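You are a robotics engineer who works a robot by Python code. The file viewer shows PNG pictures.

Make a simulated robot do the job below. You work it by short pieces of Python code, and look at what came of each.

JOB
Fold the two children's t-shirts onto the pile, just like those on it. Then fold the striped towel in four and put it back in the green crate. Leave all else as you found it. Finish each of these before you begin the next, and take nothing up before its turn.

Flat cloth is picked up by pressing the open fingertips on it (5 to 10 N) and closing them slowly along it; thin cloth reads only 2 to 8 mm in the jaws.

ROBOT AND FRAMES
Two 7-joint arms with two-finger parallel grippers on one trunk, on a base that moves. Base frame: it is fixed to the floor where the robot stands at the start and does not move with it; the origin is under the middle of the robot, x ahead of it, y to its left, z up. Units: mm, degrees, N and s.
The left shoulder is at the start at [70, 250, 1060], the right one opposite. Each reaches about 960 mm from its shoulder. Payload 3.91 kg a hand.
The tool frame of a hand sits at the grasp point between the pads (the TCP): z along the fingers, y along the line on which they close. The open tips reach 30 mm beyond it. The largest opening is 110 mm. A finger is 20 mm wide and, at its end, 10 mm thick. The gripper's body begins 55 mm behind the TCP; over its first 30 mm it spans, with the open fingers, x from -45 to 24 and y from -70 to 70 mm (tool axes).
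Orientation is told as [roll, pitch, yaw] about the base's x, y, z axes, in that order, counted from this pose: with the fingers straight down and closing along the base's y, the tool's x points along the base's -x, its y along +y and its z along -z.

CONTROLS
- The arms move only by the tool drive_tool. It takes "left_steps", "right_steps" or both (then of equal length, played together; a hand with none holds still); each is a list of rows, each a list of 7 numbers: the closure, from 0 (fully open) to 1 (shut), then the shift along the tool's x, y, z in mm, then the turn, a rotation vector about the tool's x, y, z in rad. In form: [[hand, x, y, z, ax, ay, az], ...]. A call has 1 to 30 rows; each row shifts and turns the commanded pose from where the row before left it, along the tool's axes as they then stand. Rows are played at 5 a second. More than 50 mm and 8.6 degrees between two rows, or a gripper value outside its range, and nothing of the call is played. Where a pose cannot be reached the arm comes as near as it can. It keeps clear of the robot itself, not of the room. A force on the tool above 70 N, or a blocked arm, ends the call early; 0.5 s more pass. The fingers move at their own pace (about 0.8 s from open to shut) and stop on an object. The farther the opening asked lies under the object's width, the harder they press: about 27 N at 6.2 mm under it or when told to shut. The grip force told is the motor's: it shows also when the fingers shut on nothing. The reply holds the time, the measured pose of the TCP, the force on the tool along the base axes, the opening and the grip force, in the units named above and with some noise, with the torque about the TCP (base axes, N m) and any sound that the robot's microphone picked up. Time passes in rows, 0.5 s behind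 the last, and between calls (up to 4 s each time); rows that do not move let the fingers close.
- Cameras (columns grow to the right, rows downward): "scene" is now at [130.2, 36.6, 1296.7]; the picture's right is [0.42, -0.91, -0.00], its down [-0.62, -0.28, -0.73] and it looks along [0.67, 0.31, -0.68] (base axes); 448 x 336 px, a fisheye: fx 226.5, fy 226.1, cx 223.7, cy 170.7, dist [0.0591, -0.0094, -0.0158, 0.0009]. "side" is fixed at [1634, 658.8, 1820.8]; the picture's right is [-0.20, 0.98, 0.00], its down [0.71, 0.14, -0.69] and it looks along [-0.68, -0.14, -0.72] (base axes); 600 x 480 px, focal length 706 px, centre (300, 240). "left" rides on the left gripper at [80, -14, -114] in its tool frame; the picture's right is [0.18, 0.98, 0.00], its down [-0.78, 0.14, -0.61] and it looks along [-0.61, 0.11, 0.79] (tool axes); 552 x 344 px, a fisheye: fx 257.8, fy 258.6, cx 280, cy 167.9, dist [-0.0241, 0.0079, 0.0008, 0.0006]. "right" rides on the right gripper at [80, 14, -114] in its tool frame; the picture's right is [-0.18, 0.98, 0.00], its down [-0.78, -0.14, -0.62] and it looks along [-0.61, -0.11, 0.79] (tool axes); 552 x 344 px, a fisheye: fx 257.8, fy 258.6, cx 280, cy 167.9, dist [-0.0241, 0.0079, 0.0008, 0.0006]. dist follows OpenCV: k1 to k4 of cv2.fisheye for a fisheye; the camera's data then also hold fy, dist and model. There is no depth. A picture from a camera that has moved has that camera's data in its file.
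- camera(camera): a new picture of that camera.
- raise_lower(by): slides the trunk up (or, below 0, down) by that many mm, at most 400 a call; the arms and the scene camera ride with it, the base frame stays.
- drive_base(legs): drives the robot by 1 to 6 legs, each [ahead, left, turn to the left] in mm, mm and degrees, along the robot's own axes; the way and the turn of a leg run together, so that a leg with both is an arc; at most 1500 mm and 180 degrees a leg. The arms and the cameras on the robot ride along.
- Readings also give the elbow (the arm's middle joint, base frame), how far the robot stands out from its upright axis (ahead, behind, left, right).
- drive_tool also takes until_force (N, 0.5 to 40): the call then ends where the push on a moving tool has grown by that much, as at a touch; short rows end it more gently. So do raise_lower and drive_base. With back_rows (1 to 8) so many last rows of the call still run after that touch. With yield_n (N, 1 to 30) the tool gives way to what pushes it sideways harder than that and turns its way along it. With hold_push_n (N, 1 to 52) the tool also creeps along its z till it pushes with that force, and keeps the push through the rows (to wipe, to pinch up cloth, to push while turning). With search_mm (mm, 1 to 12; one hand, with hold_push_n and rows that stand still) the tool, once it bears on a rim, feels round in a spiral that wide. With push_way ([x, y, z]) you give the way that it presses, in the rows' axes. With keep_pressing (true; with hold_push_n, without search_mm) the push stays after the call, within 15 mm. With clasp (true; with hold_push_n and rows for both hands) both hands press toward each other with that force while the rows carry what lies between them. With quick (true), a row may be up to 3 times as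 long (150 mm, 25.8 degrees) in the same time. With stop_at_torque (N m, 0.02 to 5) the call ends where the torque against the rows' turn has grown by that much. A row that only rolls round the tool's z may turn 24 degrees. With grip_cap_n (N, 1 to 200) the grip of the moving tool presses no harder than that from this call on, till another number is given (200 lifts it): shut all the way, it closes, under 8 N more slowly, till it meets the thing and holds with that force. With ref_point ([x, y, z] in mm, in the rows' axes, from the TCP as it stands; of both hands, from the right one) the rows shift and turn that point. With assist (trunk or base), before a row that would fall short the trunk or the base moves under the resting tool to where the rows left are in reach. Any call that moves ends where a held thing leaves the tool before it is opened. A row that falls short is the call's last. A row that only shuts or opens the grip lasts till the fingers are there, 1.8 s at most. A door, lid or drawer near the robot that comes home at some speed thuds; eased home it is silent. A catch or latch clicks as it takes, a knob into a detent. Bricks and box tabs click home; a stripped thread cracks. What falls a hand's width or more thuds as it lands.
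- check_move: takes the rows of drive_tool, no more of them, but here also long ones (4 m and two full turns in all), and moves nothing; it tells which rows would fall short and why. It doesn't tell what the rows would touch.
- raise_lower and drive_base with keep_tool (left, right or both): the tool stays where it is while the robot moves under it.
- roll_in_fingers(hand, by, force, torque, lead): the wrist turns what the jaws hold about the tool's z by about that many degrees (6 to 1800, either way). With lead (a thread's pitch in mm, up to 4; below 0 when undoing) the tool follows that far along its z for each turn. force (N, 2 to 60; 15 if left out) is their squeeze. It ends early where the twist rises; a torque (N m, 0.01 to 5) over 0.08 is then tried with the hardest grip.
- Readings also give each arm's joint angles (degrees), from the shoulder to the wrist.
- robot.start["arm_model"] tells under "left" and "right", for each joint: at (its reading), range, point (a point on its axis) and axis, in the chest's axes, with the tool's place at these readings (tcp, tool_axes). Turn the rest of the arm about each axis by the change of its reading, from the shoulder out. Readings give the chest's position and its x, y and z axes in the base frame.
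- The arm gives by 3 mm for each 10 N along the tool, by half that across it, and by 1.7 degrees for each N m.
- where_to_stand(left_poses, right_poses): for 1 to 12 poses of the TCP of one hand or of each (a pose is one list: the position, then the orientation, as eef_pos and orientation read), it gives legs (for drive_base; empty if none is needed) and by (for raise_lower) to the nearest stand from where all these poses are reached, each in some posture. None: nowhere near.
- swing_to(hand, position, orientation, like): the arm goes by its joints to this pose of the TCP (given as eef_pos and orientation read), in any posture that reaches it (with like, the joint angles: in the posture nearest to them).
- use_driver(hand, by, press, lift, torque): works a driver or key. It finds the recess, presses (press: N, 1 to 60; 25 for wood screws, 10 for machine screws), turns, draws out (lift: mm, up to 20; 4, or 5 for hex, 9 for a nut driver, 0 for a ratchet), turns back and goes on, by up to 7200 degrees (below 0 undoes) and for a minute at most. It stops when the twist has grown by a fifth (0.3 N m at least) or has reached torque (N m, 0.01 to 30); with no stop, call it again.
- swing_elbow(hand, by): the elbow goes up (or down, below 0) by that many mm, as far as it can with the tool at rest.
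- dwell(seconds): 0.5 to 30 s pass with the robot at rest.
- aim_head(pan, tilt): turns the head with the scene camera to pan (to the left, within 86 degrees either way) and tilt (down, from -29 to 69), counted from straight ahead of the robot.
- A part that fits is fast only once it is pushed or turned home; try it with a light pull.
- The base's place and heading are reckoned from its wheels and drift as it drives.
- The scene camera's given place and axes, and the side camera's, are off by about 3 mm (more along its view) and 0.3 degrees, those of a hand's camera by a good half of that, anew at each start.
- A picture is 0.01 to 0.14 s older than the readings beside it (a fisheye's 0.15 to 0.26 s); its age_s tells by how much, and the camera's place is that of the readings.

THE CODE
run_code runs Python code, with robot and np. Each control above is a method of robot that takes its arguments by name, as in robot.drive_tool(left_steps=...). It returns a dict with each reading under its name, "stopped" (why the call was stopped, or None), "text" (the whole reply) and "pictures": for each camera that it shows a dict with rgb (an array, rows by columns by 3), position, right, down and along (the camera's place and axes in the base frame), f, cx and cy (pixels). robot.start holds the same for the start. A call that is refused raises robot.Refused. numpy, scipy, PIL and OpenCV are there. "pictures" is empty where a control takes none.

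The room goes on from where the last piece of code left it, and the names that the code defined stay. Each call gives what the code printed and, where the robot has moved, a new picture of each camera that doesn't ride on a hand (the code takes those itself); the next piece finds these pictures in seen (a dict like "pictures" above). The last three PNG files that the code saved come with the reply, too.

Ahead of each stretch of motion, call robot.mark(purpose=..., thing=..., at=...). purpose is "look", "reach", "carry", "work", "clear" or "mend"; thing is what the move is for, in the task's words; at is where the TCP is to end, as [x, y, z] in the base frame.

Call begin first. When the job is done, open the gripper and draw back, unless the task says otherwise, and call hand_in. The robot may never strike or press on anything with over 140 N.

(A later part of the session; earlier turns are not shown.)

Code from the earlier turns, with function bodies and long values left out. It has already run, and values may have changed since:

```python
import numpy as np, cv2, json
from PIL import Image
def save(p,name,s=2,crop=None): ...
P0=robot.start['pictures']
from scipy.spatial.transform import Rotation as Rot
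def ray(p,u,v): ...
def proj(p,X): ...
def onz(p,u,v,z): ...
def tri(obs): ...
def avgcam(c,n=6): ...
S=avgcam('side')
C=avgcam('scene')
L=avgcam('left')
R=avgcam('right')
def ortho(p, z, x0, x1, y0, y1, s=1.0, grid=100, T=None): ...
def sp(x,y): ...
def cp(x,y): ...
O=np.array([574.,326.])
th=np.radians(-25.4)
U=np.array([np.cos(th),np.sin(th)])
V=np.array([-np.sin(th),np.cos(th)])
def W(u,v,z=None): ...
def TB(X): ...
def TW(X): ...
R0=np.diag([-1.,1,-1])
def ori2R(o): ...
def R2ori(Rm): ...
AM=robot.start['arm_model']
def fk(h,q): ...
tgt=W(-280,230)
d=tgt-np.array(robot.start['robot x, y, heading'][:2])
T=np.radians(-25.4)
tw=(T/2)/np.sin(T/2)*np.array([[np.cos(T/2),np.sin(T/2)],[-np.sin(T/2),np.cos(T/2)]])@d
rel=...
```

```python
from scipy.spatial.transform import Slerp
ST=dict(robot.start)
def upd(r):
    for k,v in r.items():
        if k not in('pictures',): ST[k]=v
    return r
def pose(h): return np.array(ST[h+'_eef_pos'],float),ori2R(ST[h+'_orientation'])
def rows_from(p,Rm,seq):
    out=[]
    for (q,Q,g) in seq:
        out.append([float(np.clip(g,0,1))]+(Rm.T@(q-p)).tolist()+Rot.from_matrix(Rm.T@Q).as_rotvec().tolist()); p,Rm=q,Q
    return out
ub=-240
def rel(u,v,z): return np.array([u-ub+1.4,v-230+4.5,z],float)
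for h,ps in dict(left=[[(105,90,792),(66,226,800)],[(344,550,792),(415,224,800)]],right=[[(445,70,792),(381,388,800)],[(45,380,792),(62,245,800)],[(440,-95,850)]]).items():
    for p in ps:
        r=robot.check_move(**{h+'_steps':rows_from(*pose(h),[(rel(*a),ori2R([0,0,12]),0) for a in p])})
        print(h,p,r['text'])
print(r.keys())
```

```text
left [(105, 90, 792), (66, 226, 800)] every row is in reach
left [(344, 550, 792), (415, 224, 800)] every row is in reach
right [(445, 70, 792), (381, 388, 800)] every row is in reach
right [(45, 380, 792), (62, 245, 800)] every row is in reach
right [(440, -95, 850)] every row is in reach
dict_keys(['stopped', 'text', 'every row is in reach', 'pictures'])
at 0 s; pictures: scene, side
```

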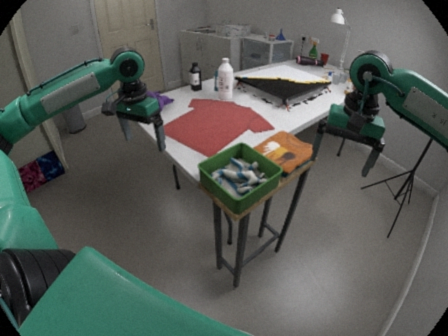

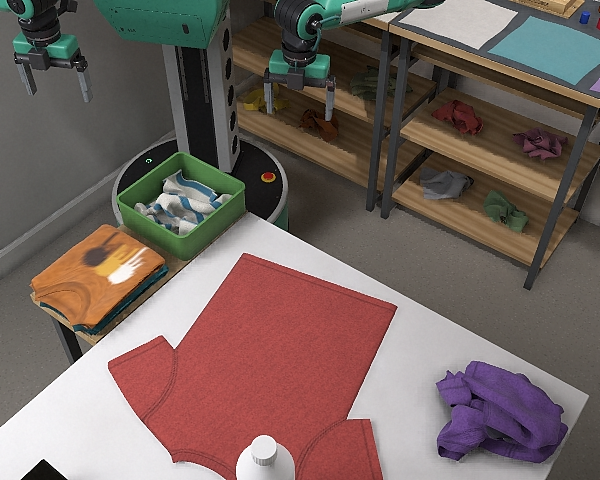

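```python
def drive_to(xy,head,**kw):
    x,y,h=ST['robot x, y, heading']; h=np.radians(h); T=np.radians(head)-h
    d=np.array(xy)-[x,y]; a=h+T/2
    k=(T/2)/np.sin(T/2) if abs(T)>1e-6 else 1
    tw=k*np.array([[np.cos(a),np.sin(a)],[-np.sin(a),np.cos(a)]])@d
    return upd(robot.drive_base(legs=[[float(tw[0]),float(tw[1]),float(np.degrees(T))]],**kw))
robot.mark(purpose='reach',thing='red t-shirt',at=W(308,184,1022).tolist())
r=drive_to(W(-245,240),-25.4);print(r['text'])
r=upd(robot.aim_head(pan=0,tilt=55))
S=avgcam('side');C=avgcam('scene')
save(C,'scene.png',3)
Image.fromarray(ortho(C,763,-100,650,-300,850,1.2,50,TW)).save('o1.png')
```

```text
t: 4.1
left_eef_pos: [1048.2, 829.4, 986.0]
left_orientation: [-0.4, 0.1, -24.6]
left_contact_force: [0.1, 0.2, 0.2]
left_wrist_torque: [-0.03, 0.0, 0.0]
left_finger_gap: 109.8
left_grasp_force: 0.0
left_joint angles: [125.7, 76.1, -111.6, 115.2, 103.2, -98.2, 38.2]
left_elbow: [859.0, 1145.0, 1120.9]
right_eef_pos: [928.6, 361.5, 1022.7]
right_orientation: [-0.1, -0.3, -24.2]
right_contact_force: [0.0, 0.3, -0.1]
right_wrist_torque: [-0.04, -0.01, 0.0]
right_finger_gap: 109.8
right_grasp_force: 0.1
right_joint angles: [105.2, 25.0, -86.3, 97.4, -75.4, 97.9, -106.3]
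right_elbow: [671.0, 94.9, 1157.9]
trunk travel left (down, up): [-495.0, 445.0]
robot x, y, heading: [447.2, 638.1, -24.2]
stands out: [600.0, 290.0, 710.0, 460.0]
chest position: [450.8, 637.6, 1059.5]
chest axes: [[0.9112, -0.4118, -0.0037], [0.4118, 0.9113, -0.0027], [0.0045, 0.001, 1.0]]
head pan, tilt: [24.7, 42.5]
at 5 s; pictures: scene, side, scene.png, o1.png
```

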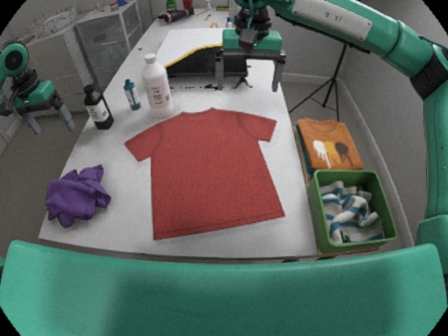

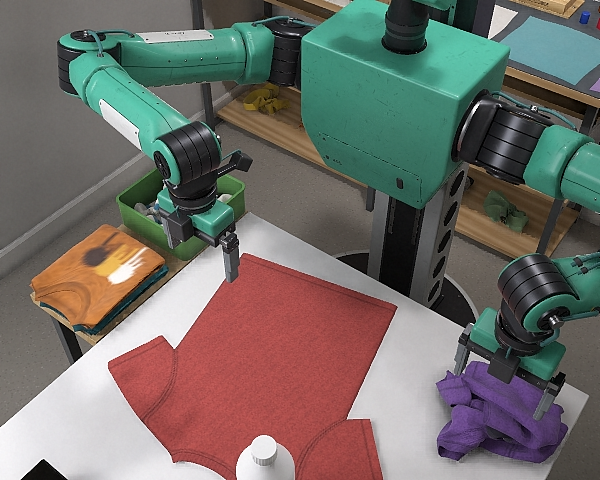

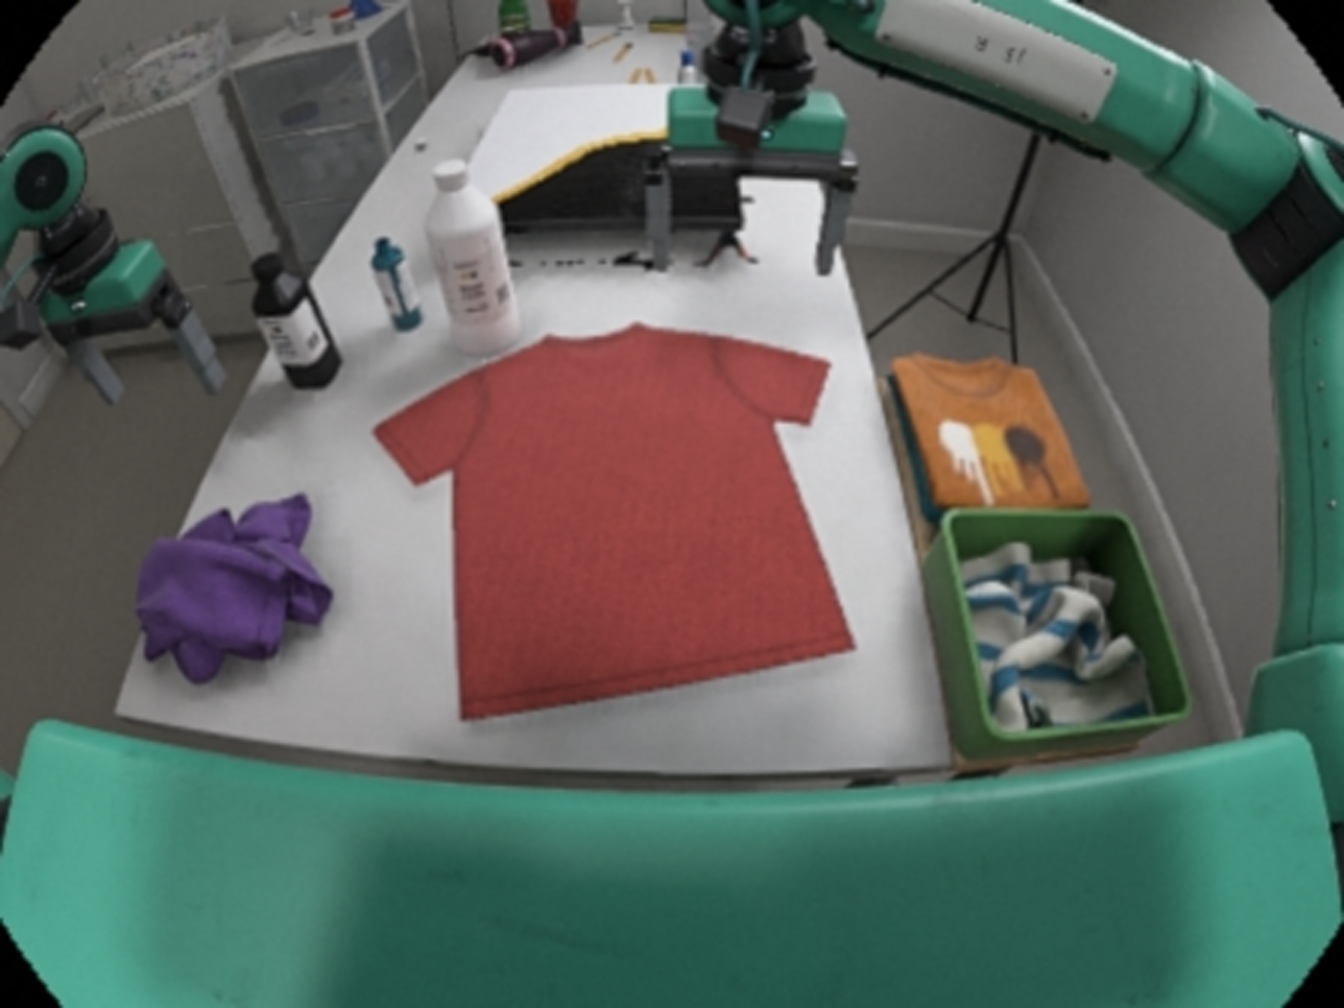

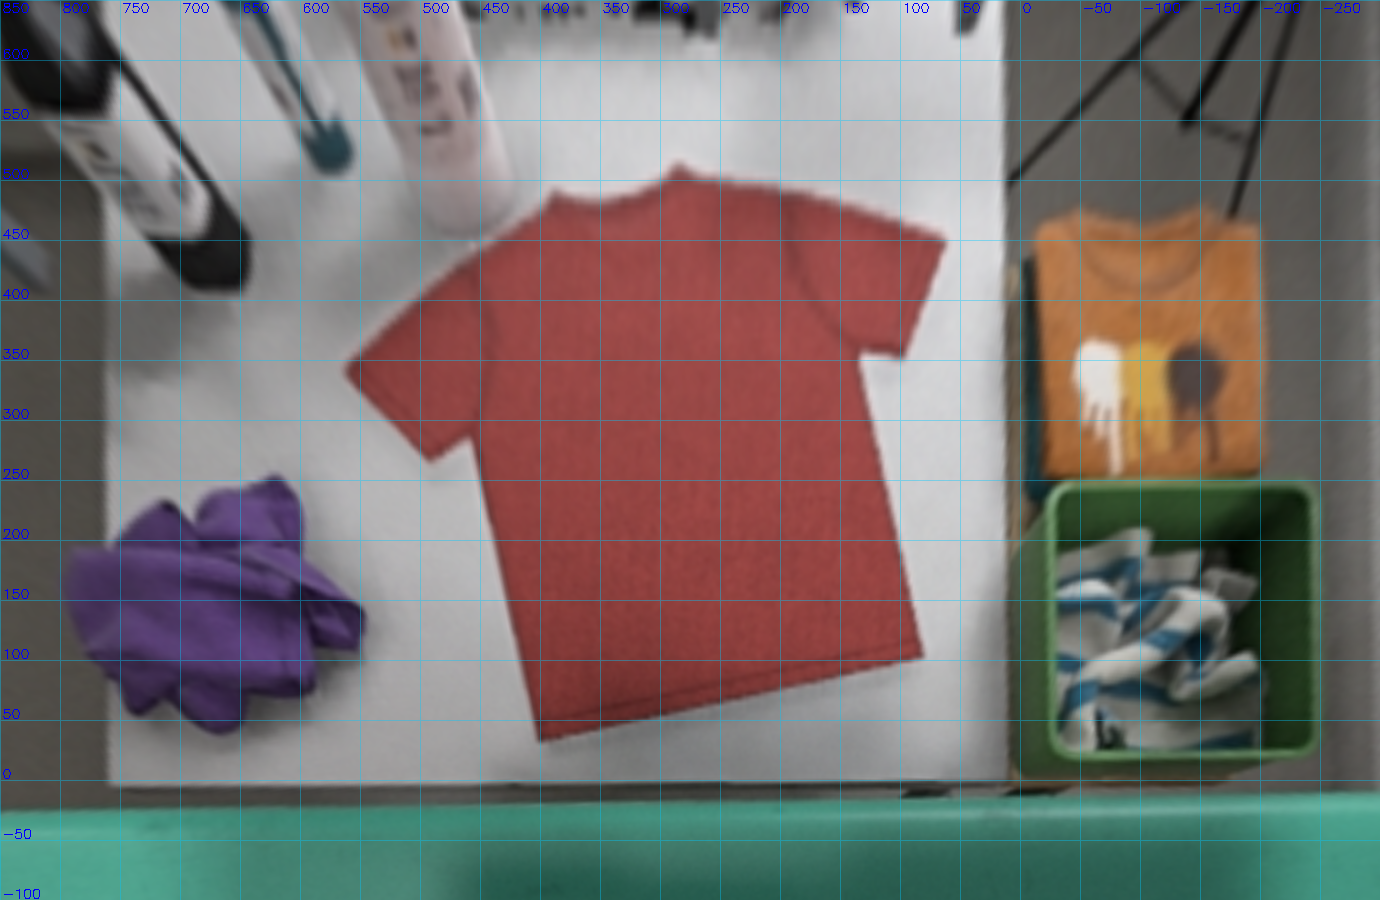

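```python
L=avgcam('left');R=avgcam('right')
save(L,'l.png',2.5);save(R,'r.png',2.5)
save(P0['side'],'p.png',7,(425,350,580,475))
```

```text
at 5 s; pictures: l.png, r.png, p.png
```

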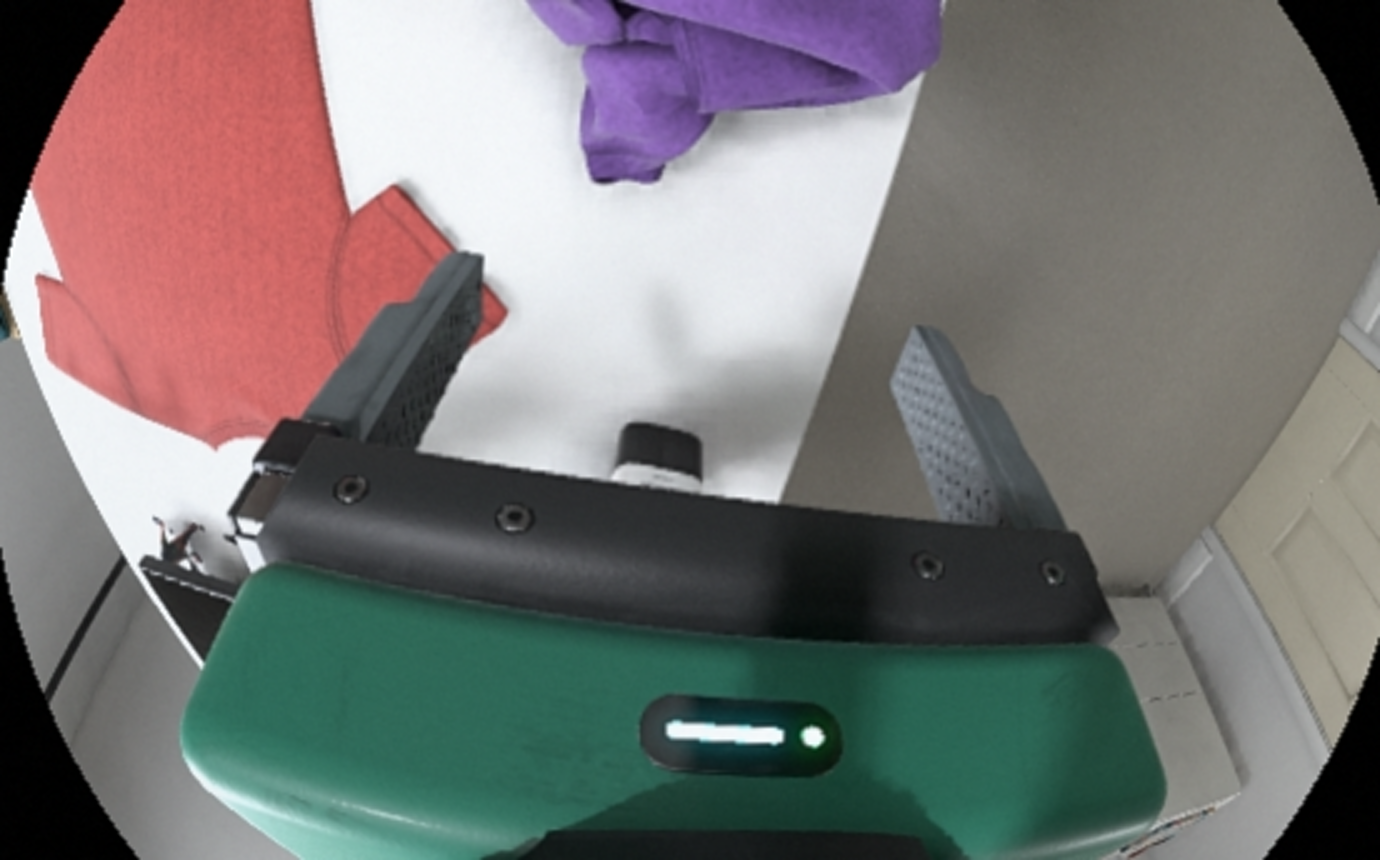

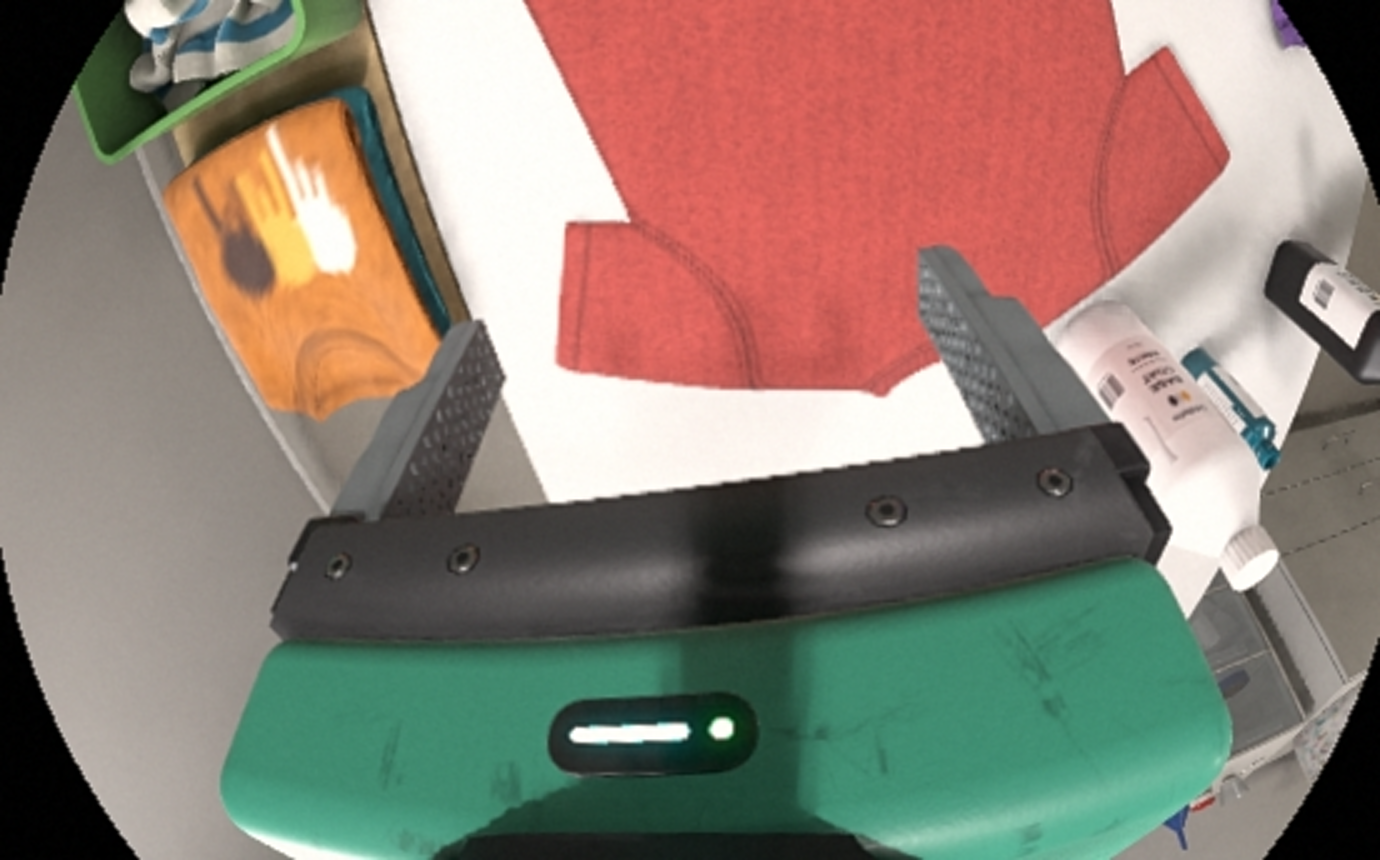

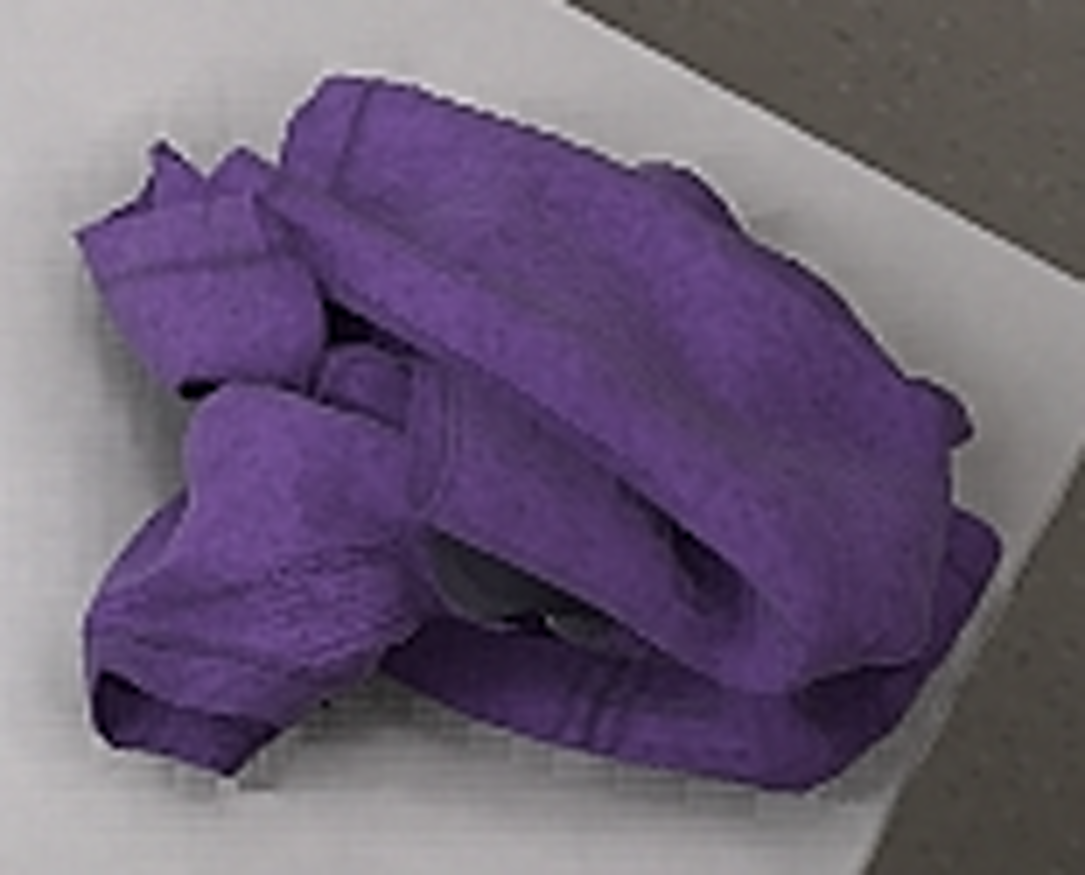

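```python
def q(p,x,y,s): return (p,(x+.5)/s-.5,(y+.5)/s-.5)
def trit(obs):
    X,e=tri(obs);return TB(X).round(1),e
print('Rsleeve tip',trit([q(R,557,366,2.5),q(C,830,363,3)]))
print('Rsleeve low',trit([q(R,567,222,2.5),q(C,810,425,3)]))
print('Rarmpit',trit([q(R,630,221,2.5),q(C,776,422,3)]))
print('Lsleeve tip',trit([q(R,1231,158,2.5),q(L,509,314,2.5),q(C,372,432,3)]))
print('Lsleeve low',trit([q(R,1168,45,2.5),q(L,394,183,2.5),q(C,416,487,3)]))
print('Larmpit',trit([q(R,1126,77,2.5),q(L,349,216,2.5),q(C,453,470,3)]))
print('collar R',trit([q(R,882,397,2.5),q(C,638,322,3)]))
for z in (755,760,765):
    print(z,[TB(onz(*q(C,x,y,3),z))[:2].round().tolist() for x,y in [(856,649),(461,720),(830,363),(372,432)]],[TB(onz(S,x,y,z))[:2].round().tolist() for x,y in [(243.5,252.7),(397,306),(108,362)]])
```

```text
Rsleeve tip (array([451.2,  58.8, 762. ]), [[1.2, -0.6], [0.7, -0.2]])
Rsleeve low (array([346.2,  95.4, 769.5]), [[1.2, -0.4], [0.6, -0.1]])
Rarmpit (array([356.2, 130.5, 761.3]), [[0.2, -0.1], [0.1, 0.0]])
Lsleeve tip (array([331.2, 561.3, 769.4]), [[-1.3, -0.7], [-0.7, 1.0], [-0.9, -0.0]])
Lsleeve low (array([255.1, 488.2, 772.1]), [[-0.9, -0.5], [-0.7, 1.4], [-0.7, 0.3]])
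Larmpit (array([279.7, 455.5, 768.6]), [[-0.9, -0.9], [-0.4, 1.5], [-0.5, 0.2]])
collar R (array([513.7, 283.4, 763. ]), [[-0.5, -0.3], [-0.2, -0.1]])
755 [[105.0, 77.0], [34.0, 403.0], [457.0, 59.0], [344.0, 567.0]] [[94.0, 69.0], [24.0, 395.0], [445.0, 47.0]]
760 [[103.0, 79.0], [33.0, 402.0], [452.0, 61.0], [339.0, 564.0]] [[98.0, 72.0], [28.0, 396.0], [447.0, 50.0]]
765 [[101.0, 80.0], [31.0, 400.0], [446.0, 62.0], [335.0, 561.0]] [[101.0, 75.0], [31.0, 398.0], [449.0, 53.0]]
at 5 s; pictures: none, as the robot has not moved
```

```python
from scipy.interpolate import PchipInterpolator
ZT=763.
def Rz(a): return Rot.from_euler('z',a,degrees=True).as_matrix()
def RTW(): return Rz(np.degrees(np.arctan2(U[1],U[0])))
def RT(yaw=0,lean=0,ldir=0):
    # table frame; lean: the wrist leans by so many degrees toward the direction ldir (deg from +u toward +v)
    ax=np.array([-np.sin(np.radians(ldir)),np.cos(np.radians(ldir)),0])
    return Rot.from_rotvec(ax*np.radians(lean)).as_matrix()@Rz(yaw)@R0
def tipT(h):
    p,Rm=pose(h); return TB(p+30*Rm[:,2]),RTW().T@Rm
def toW(t,Q):
    Rm=RTW()@Q; return TW(np.asarray(t,float))-30*Rm[:,2],Rm
GAP={'left':110.,'right':110.}
def cl(g): return 1-g/110.
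def path(h,wps):
    # wps: (tip, R, gap); returns a function of s in 0..1, with the nominal cost
    t0,Q0=tipT(h); P=[t0]+[np.array(w[0],float) for w in wps]; Q=[Q0]+[w[1] for w in wps]; G=[GAP[h]]+[w[2] for w in wps]
    return P,Q,G
def plan(d,step=35,ang=7,n=None,ease=True):
    # d: hand -> waypoints (the same count for both hands); waypoints are passed together
    PQ={h:path(h,w) for h,w in d.items()}; m=len(next(iter(d.values())))
    c=np.zeros(m)
    for P,Q,G in PQ.values():
        for i in range(m):
            a=np.degrees(Rot.from_matrix(Q[i].T@Q[i+1]).magnitude())
            dp=np.linalg.norm((P[i+1]-30*Q[i+1][:,2])-(P[i]-30*Q[i][:,2]))
            c[i]=max(c[i],dp/step,a/ang,abs(G[i+1]-G[i])/30,.3)
    T=np.r_[0,np.cumsum(c)]; N=n or int(np.ceil(T[-1]*(1.15 if ease else 1)))
    while True:
        s=np.arange(1,N+1)/N
        if ease and N>3: s=s-0.5*np.sin(2*np.pi*s)/(2*np.pi)
        s=np.clip(s*T[-1],0,T[-1]); out={}; ok=True
        for h,(P,Q,G) in PQ.items():
            pp=PchipInterpolator(T,np.array(P))(s) if m>1 else np.array(P[0])+np.outer(s/T[-1],P[1]-P[0])
            qq=Slerp(T,Rot.from_matrix(np.array(Q)))(s).as_matrix(); gg=np.interp(s,T,G)
            rows=rows_from(*pose(h),[toW(a,b)+(cl(g),) for a,b,g in zip(pp,qq,gg)])
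            A=np.array(rows)
            if np.linalg.norm(A[:,1:4],axis=1).max()>49 or np.degrees(np.linalg.norm(A[:,4:],axis=1).max())>8.5: ok=False
            out[h+'_steps']=rows
        if ok: return out
        N+=1
def rep(r=None):
    if r is not None and r.get('stopped'): print('STOPPED',r['stopped'])
    if r is not None:
        extra=[l for l in r['text'].split('\n') if not any(l.startswith(k) for k in ('t:','left_','right_','trunk travel','robot x','stands out','chest ','head pan'))]
        if extra: print(extra)
    for h in('left','right'):
        t,Q=tipT(h);print(h,'tip',t.round(1),'ori',R2ori(Q).round(0),'gap',ST[h+'_finger_gap'],'grip',ST[h+'_grasp_force'],'F',ST[h+'_contact_force'],'q',np.round(ST[h+'_joint angles']).astype(int).tolist(),'elb',TB(ST[h+'_elbow']).round())
def chk(d,**kw):
    o=plan(d,**kw);N=len(next(iter(o.values())))
    if N>30:
        k=int(np.ceil(N/30));o2={}
        for key,rows in o.items():
            h=key[:-6];p,Rm=pose(h);seq=[]
            for i,w in enumerate(rows):
                p=p+Rm@np.array(w[1:4]);Rm=Rm@Rot.from_rotvec(w[4:]).as_matrix()
                if (N-1-i)%k==0: seq.append((p,Rm,w[0]))
            o2[key]=rows_from(*pose(h),seq)
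        o=o2
    t=robot.check_move(**o)['text'];print(N,'rows:',t);return 'every row is in reach' in t
def go(d,step=35,ang=7,n=None,ease=True,quiet=False,**kw):
    o=plan(d,step,ang,n,ease);N=len(next(iter(o.values())))
    parts=int(np.ceil(N/30));b=np.linspace(0,N,parts+1).round().astype(int)
    for i in range(parts):
        r=upd(robot.drive_tool(**{k:v[b[i]:b[i+1]] for k,v in o.items()},**kw))
        if r['stopped']: break
    for h,w in d.items(): GAP[h]=w[-1][2]
    if not quiet: rep(r)
    return r
def mark(purpose,thing,t):
    robot.mark(purpose=purpose,thing=thing,at=TW(np.array([t[0],t[1],t[2]+30.])).round().tolist())
SO=np.array([102.,79]);SA=12.25
def SH(a,l,z):
    c,s=np.cos(np.radians(SA)),np.sin(np.radians(SA))
    return np.array([SO[0]+a*c-l*s,SO[1]+a*s+l*c,z])
d=dict(left=[(SH(60,200,900),RT(SA),70),(SH(15,29,795),RT(SA),42)],right=[(SH(300,-30,900),RT(SA),70),(SH(336,-59,795),RT(SA),42)])
if chk(d):
    mark('reach','red t-shirt',SH(336,-59,795));go(d,step=42)
S=avgcam('side');C=avgcam('scene');L=avgcam('left');R=avgcam('right')
save(L,'l.png',2);save(R,'r.png',2);save(S,'s.png',2)
```

```text
20 rows: every row is in reach
["left joints allow a turn about the tool's z of: [290.0, -50.0]", "right joints allow a turn about the tool's z of: [310.0, -30.0]"]
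left tip [110.  109.8 795.9] ori [ 0.  0. 12.] gap 41.0 grip 0.1 F [0.2, 0.2, 0.0] q [108, -5, -110, 111, 100, -65, 122] elb [ 198.  432. 1174.]
right tip [442.4  92.3 795.6] ori [ 0.  0. 12.] gap 41.0 grip 0.1 F [-0.2, -0.2, 0.1] q [88, 27, -94, 78, -90, 85, -141] elb [ 193. -183. 1049.]
at 10 s; pictures: scene, side, l.png, r.png, s.png
```

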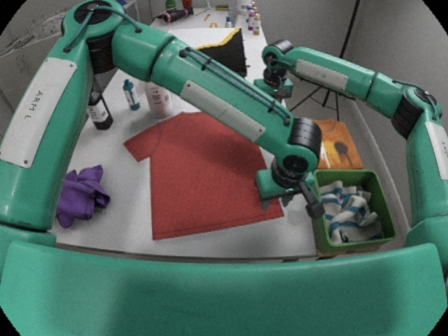

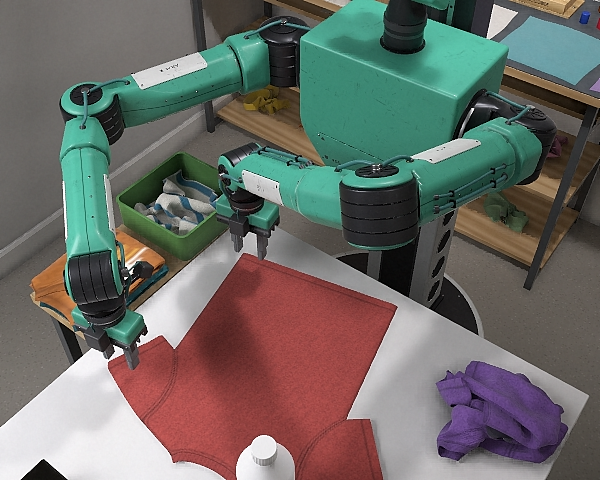

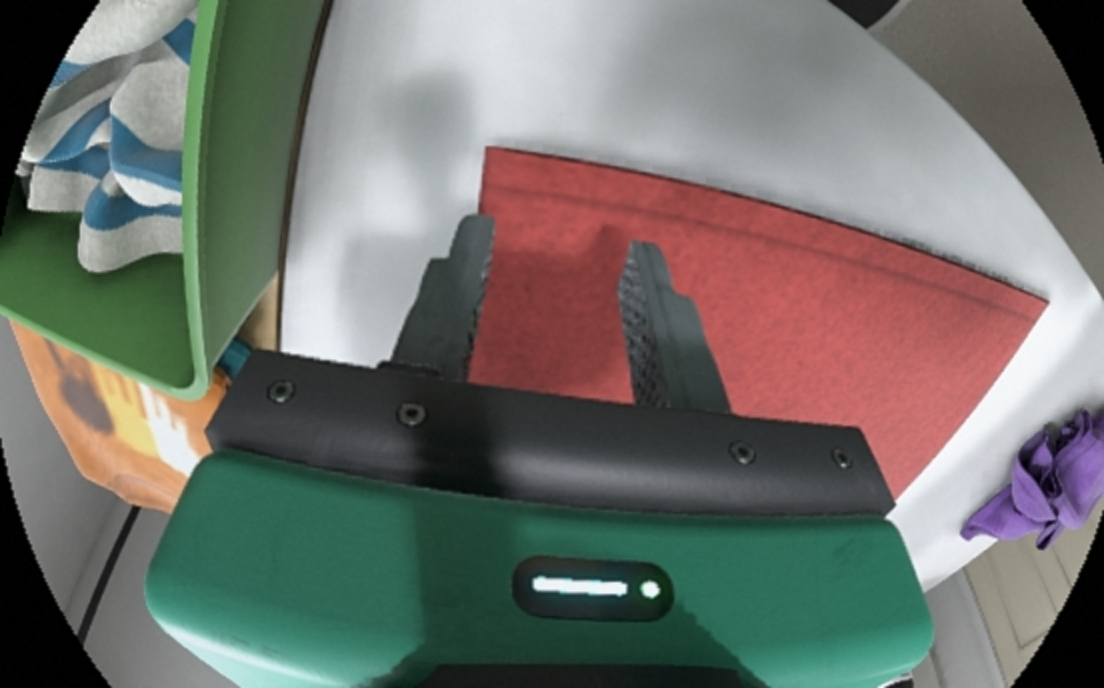

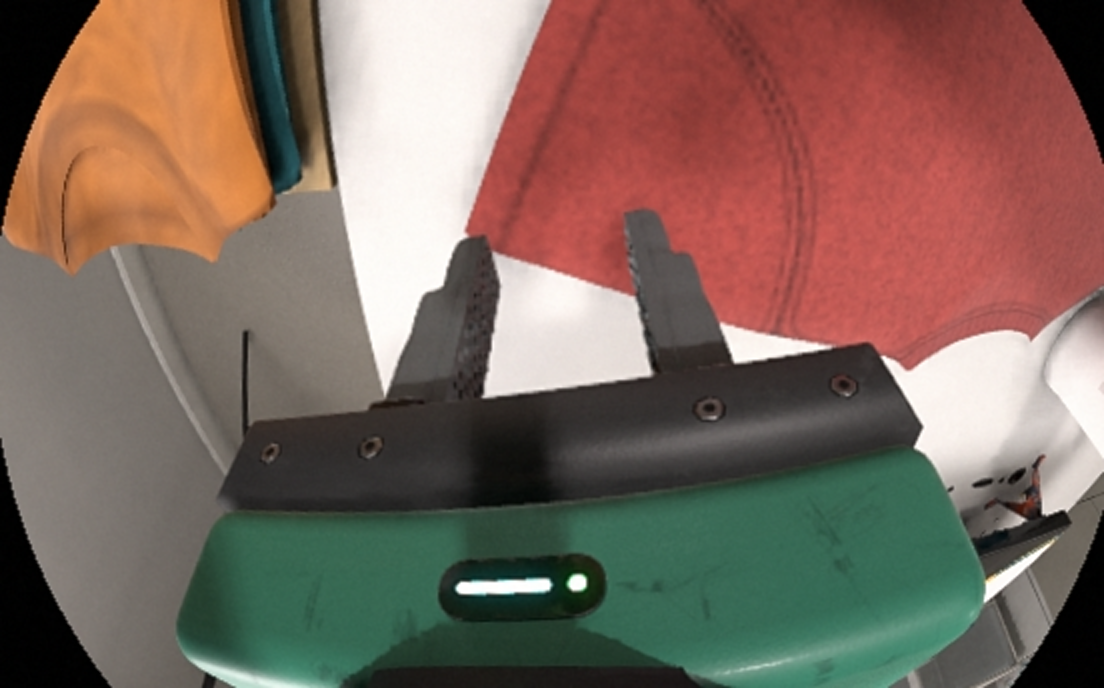

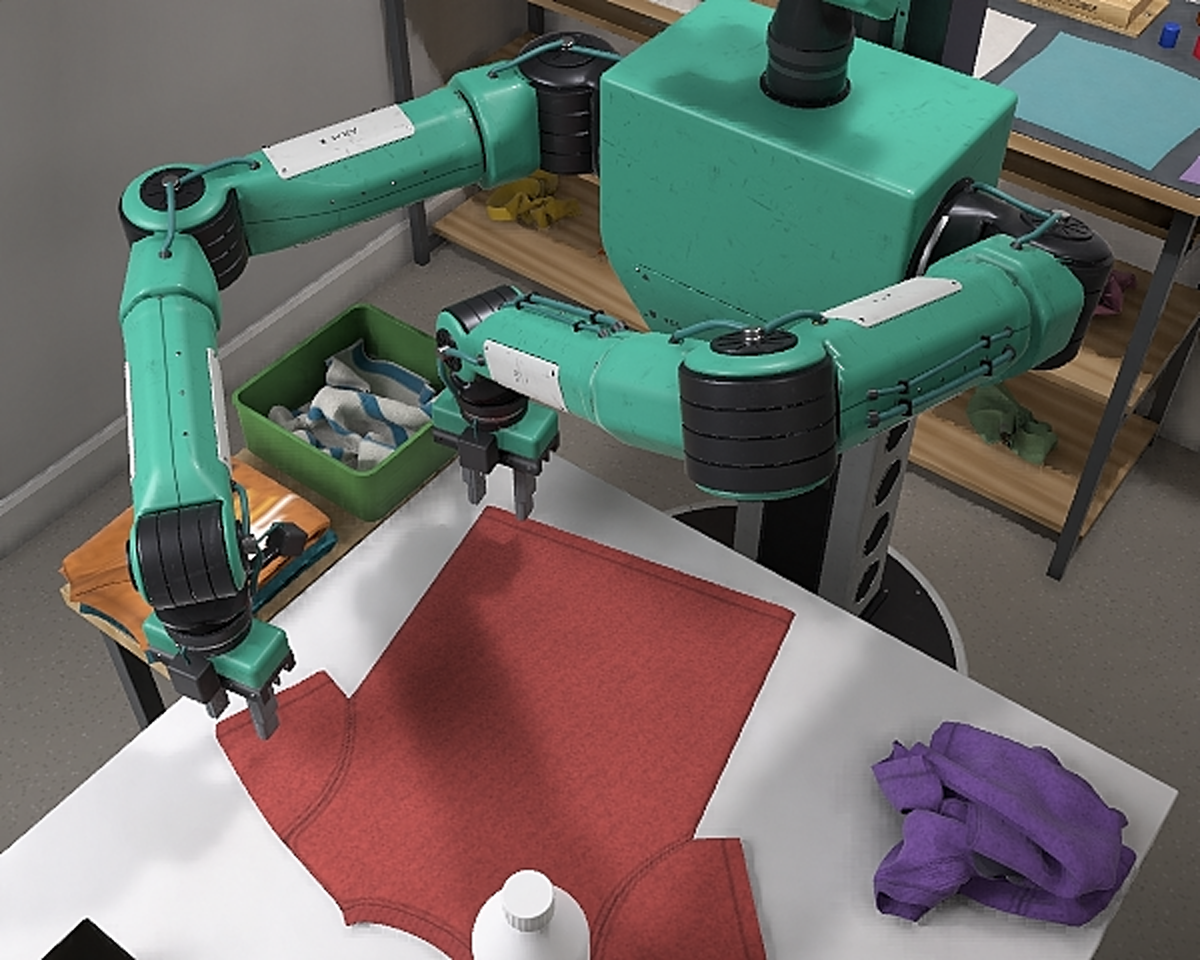

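```python
def toSH(t):
    c,s=np.cos(np.radians(SA)),np.sin(np.radians(SA));d=np.asarray(t)[:2]-SO
    return np.array([d[0]*c+d[1]*s,-d[0]*s+d[1]*c]).round(1)
def at(p,x,y,s,z=ZT+3): return TB(onz(*q(p,x,y,s),z)).round(1)
for n,t in dict(hem=at(L,486,147,2),hemL=at(L,1049,302,2),sleeve=at(R,466,234,2),collar=at(R,907,369,2)).items(): print(n,t,toSH(t))
def fingers(h,im,p,s=1,z=None):
    t,Q=tipT(h);g=ST[h+'_finger_gap']/2
    for sg in(1,-1):
        pts=np.array([t+Q[:,0]*a+Q[:,1]*sg*b for a,b in[(10,g),(10,g+10),(-10,g+10),(-10,g)]])
        if z is not None: pts[:,2]=z
        uv=(proj(p,TW(pts))+.5)*s-.5
        cv2.polylines(im,[uv.round().astype(np.int32)],True,(255,255,0),1)
    return im
def big(p,s): return cv2.resize(p['rgb'],None,fx=s,fy=s,interpolation=cv2.INTER_CUBIC)
im=big(S,4);fingers('left',im,S,4);fingers('right',im,S,4);Image.fromarray(im[850:1600,350:1200]).save('s.png')
a=fingers('left',fingers('left',big(L,2),L,2),L,2,766);b=fingers('right',fingers('right',big(R,2),R,2),R,2,766)
Image.fromarray(np.hstack([a[:450,300:800],b[:450,300:800]])).save('h.png')
```

```text
hem [ 94.   75.7 766. ] [-8.5 -1.5]
hemL [ 23.5 394.  766. ] [ -9.9 324.5]
sleeve [449.5  56.  766. ] [334.7 -96.2]
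collar [512.8 284.  766. ] [444.9 113.2]
at 10 s; pictures: s.png, h.png
```

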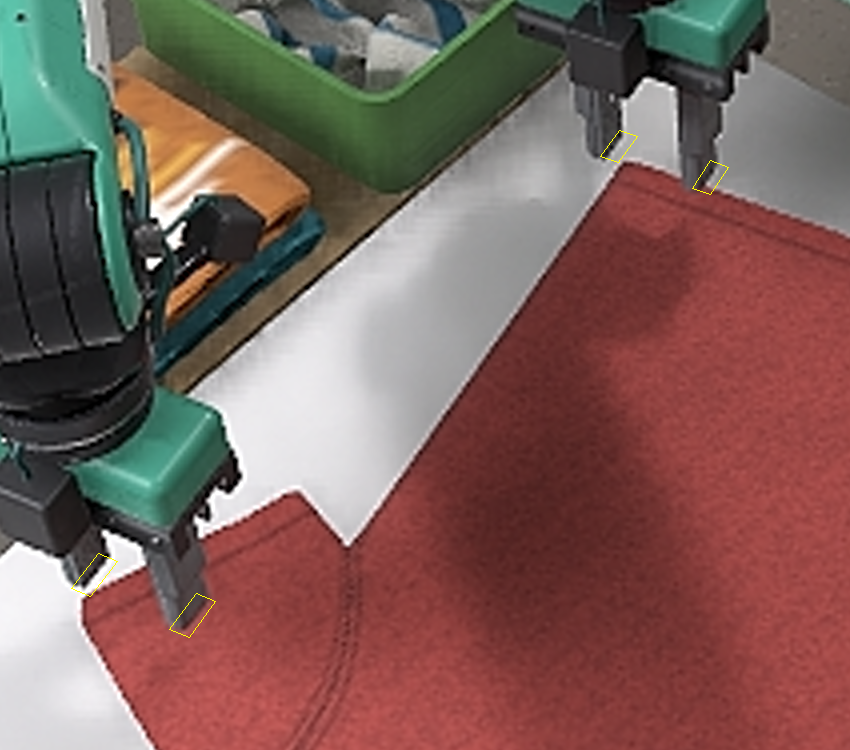

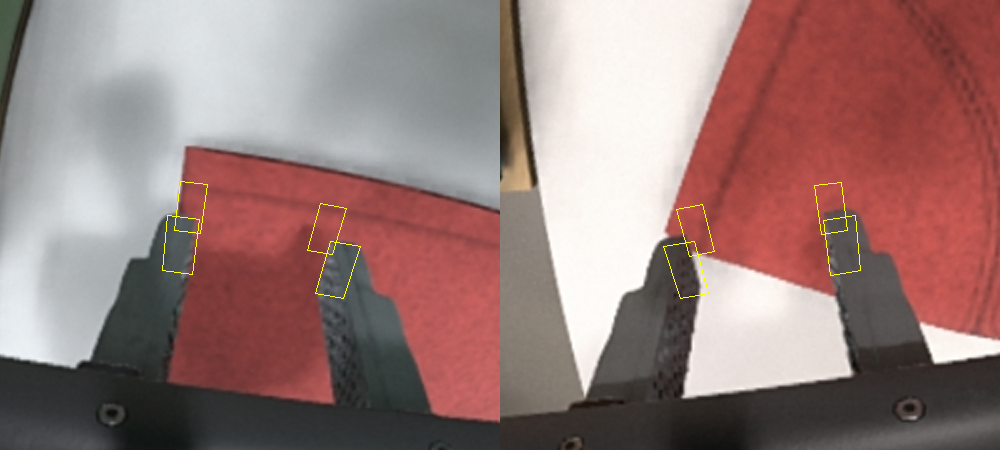

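```python
def pinch(hs,force=7,nclose=8,settle=4,quiet=False):
    # hs: hand -> share of the half opening by which the TCP moves along its y while closing (+1 keeps the +y finger still)
    o={}
    for h,k in hs.items():
        g=GAP[h];rows=[[cl(g),0,0,0,0,0,0]]*settle
        for i in range(1,nclose+1):
            rows=rows+[[cl(g*(1-i/nclose)),0,k*(g-6)/2/nclose,0,0,0,0]]
        rows=rows+[[1,0,0,0,0,0,0]]*2
        o[h+'_steps']=rows;GAP[h]=0
    r=upd(robot.drive_tool(hold_push_n=force,**o))
    if not quiet: rep(r)
    return r
mark('reach','red t-shirt',SH(336,-61,765))
go(dict(left=[(SH(8,28,771),RT(SA),42)],right=[(SH(336,-61,771),RT(SA),42)]),step=12)
pinch(dict(left=1,right=1))
def look(*cams,s=2):
    global S,C,L,R
    for c in cams:
        p=avgcam({'s':'side','c':'scene','l':'left','r':'right'}[c],4)
        globals()[c.upper()]=p; save(p,c+'.png',s if c!='c' else s*1.4)
look('l','r','s')
```

```text
["left joints allow a turn about the tool's z of: [290.0, -50.0]", "right joints allow a turn about the tool's z of: [310.0, -30.0]"]
left tip [104.1 108.5 771.1] ori [-0.  0. 12.] gap 41.0 grip 0.1 F [-0.2, 0.0, 0.2] q [106, -6, -112, 111, 97, -63, 124] elb [ 201.  425. 1159.]
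right tip [443.4  90.3 771.1] ori [-0. -0. 12.] gap 41.0 grip 0.1 F [-0.2, 0.1, 0.1] q [87, 27, -95, 77, -92, 83, -141] elb [ 193. -182. 1037.]
["left joints allow a turn about the tool's z of: [290.0, -50.0]", "right joints allow a turn about the tool's z of: [310.0, -30.0]"]
left tip [100.1 124.5 762.9] ori [-0.  0. 12.] gap 4.6 grip 6.2 F [0.0, -2.0, 7.1] q [105, -4, -113, 114, 95, -62, 125] elb [ 203.  437. 1156.]
right tip [439.2 108.1 766.2] ori [-0. -0. 12.] gap 4.9 grip 5.7 F [-0.4, -2.0, 6.7] q [86, 26, -95, 77, -93, 83, -139] elb [ 197. -172. 1034.]
at 14 s; pictures: scene, side, l.png, r.png, s.png
```

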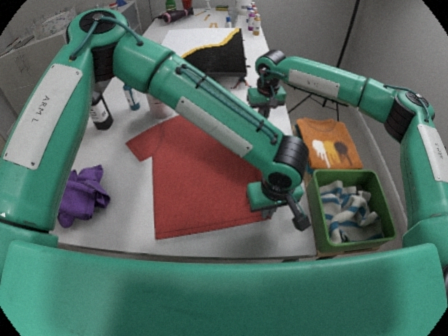

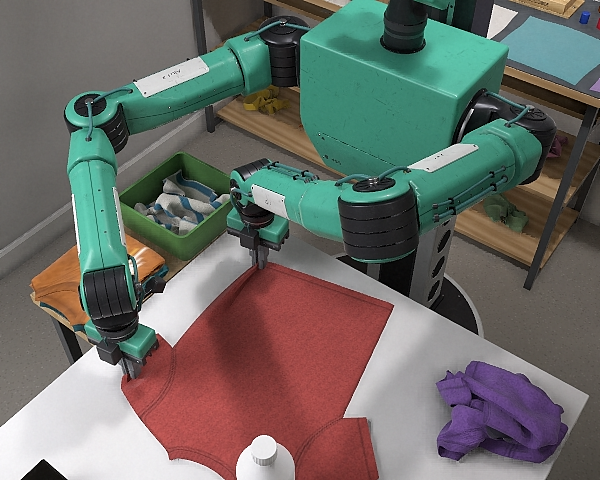

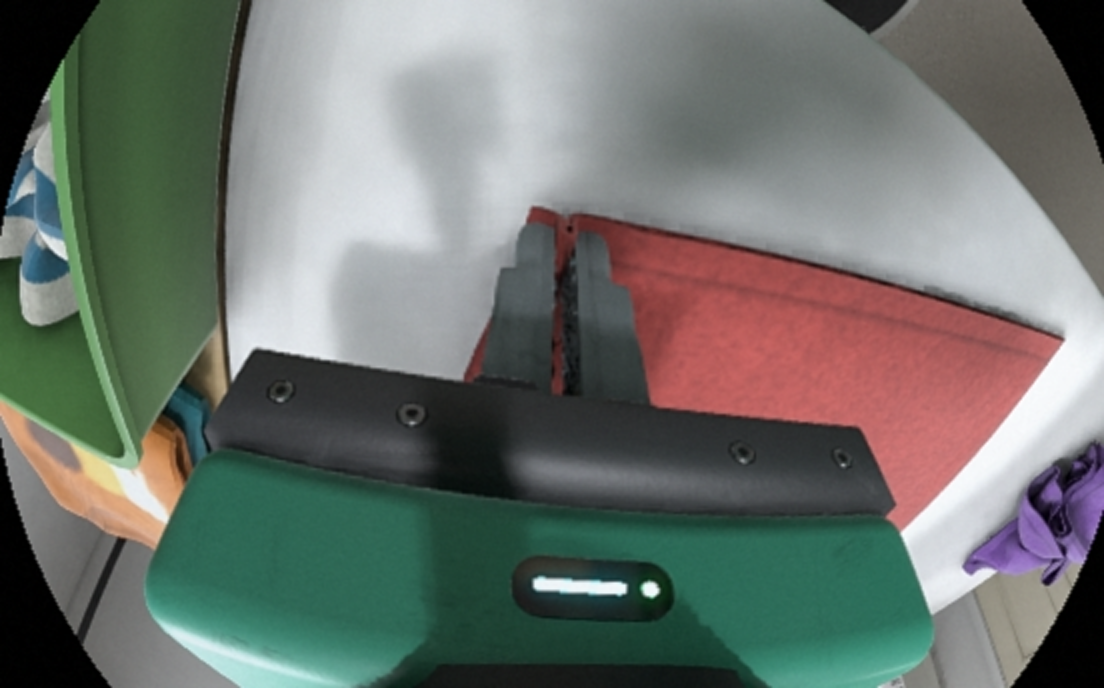

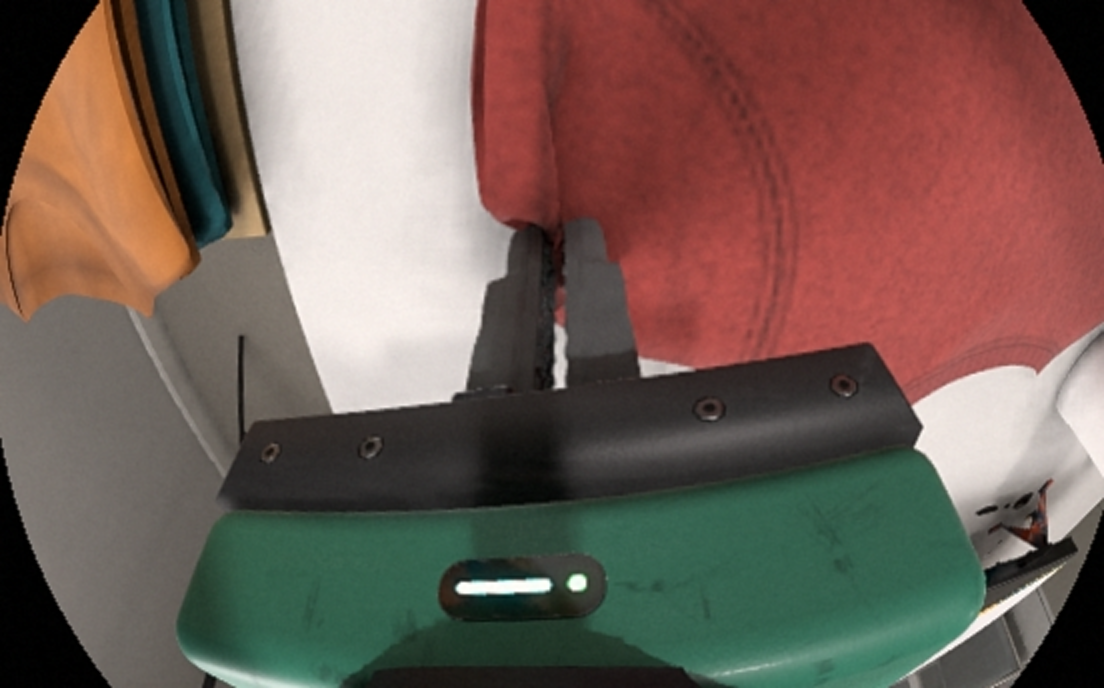

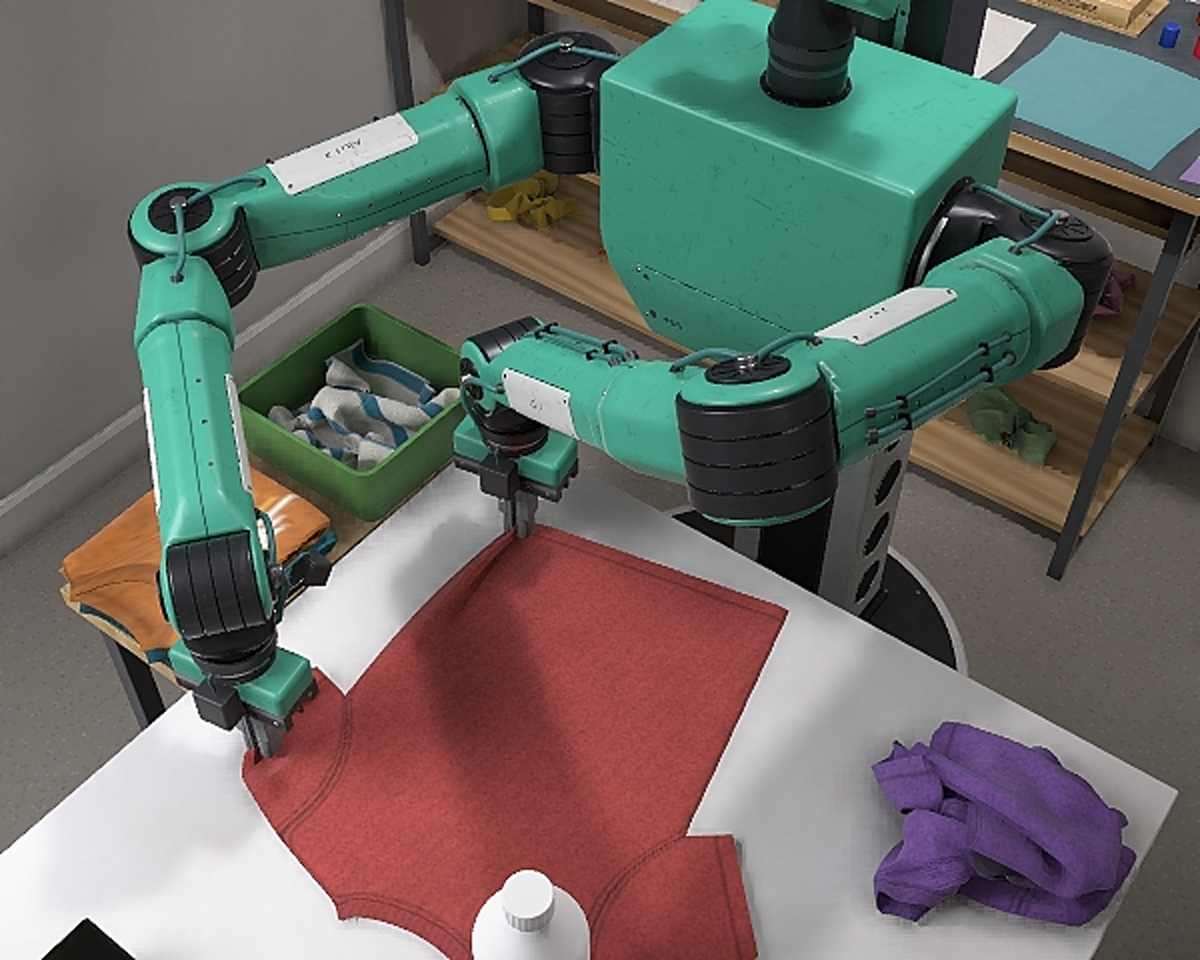

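```python
def arc(a,l0,l1,h,ph,zend=780):
    c=(l0+l1)/2;r=(l1-l0)/2
    return SH(a,c-r*np.cos(np.radians(ph)),766+(zend-766)*ph/180+h*np.sin(np.radians(ph)))
phs=[25,55,90,125,155,180]
d=dict(left=[(arc(8,45,90,24,p,784),RT(SA,55*p/180,SA+90),0) for p in phs],
       right=[(arc(336,-43,171,82,p,784),RT(SA,22*p/180,SA+100),0) for p in phs])
if chk(d,step=20,ang=5):
    mark('work','red t-shirt',d['right'][-1][0]);go(d,step=20,ang=5)
look('l','r','s')
```

```text
18 rows: every row is in reach
["left joints allow a turn about the tool's z of: [360.0, -120.0]", "right joints allow a turn about the tool's z of: [300.0, -50.0]"]
left tip [ 90.9 169.4 780.7] ori [-55.  -0.  13.] gap 4.2 grip 5.7 F [0.6, 0.4, 0.4] q [78, 35, -111, 139, 18, -37, 145] elb [143. 695. 982.]
right tip [393.6 317.1 779.7] ori [-22.  -3.  13.] gap 4.9 grip 5.4 F [-0.3, 0.1, 0.0] q [90, -8, -103, 62, -98, 95, -122] elb [ 218.   57. 1056.]
at 19 s; pictures: scene, side, l.png, r.png, s.png
```

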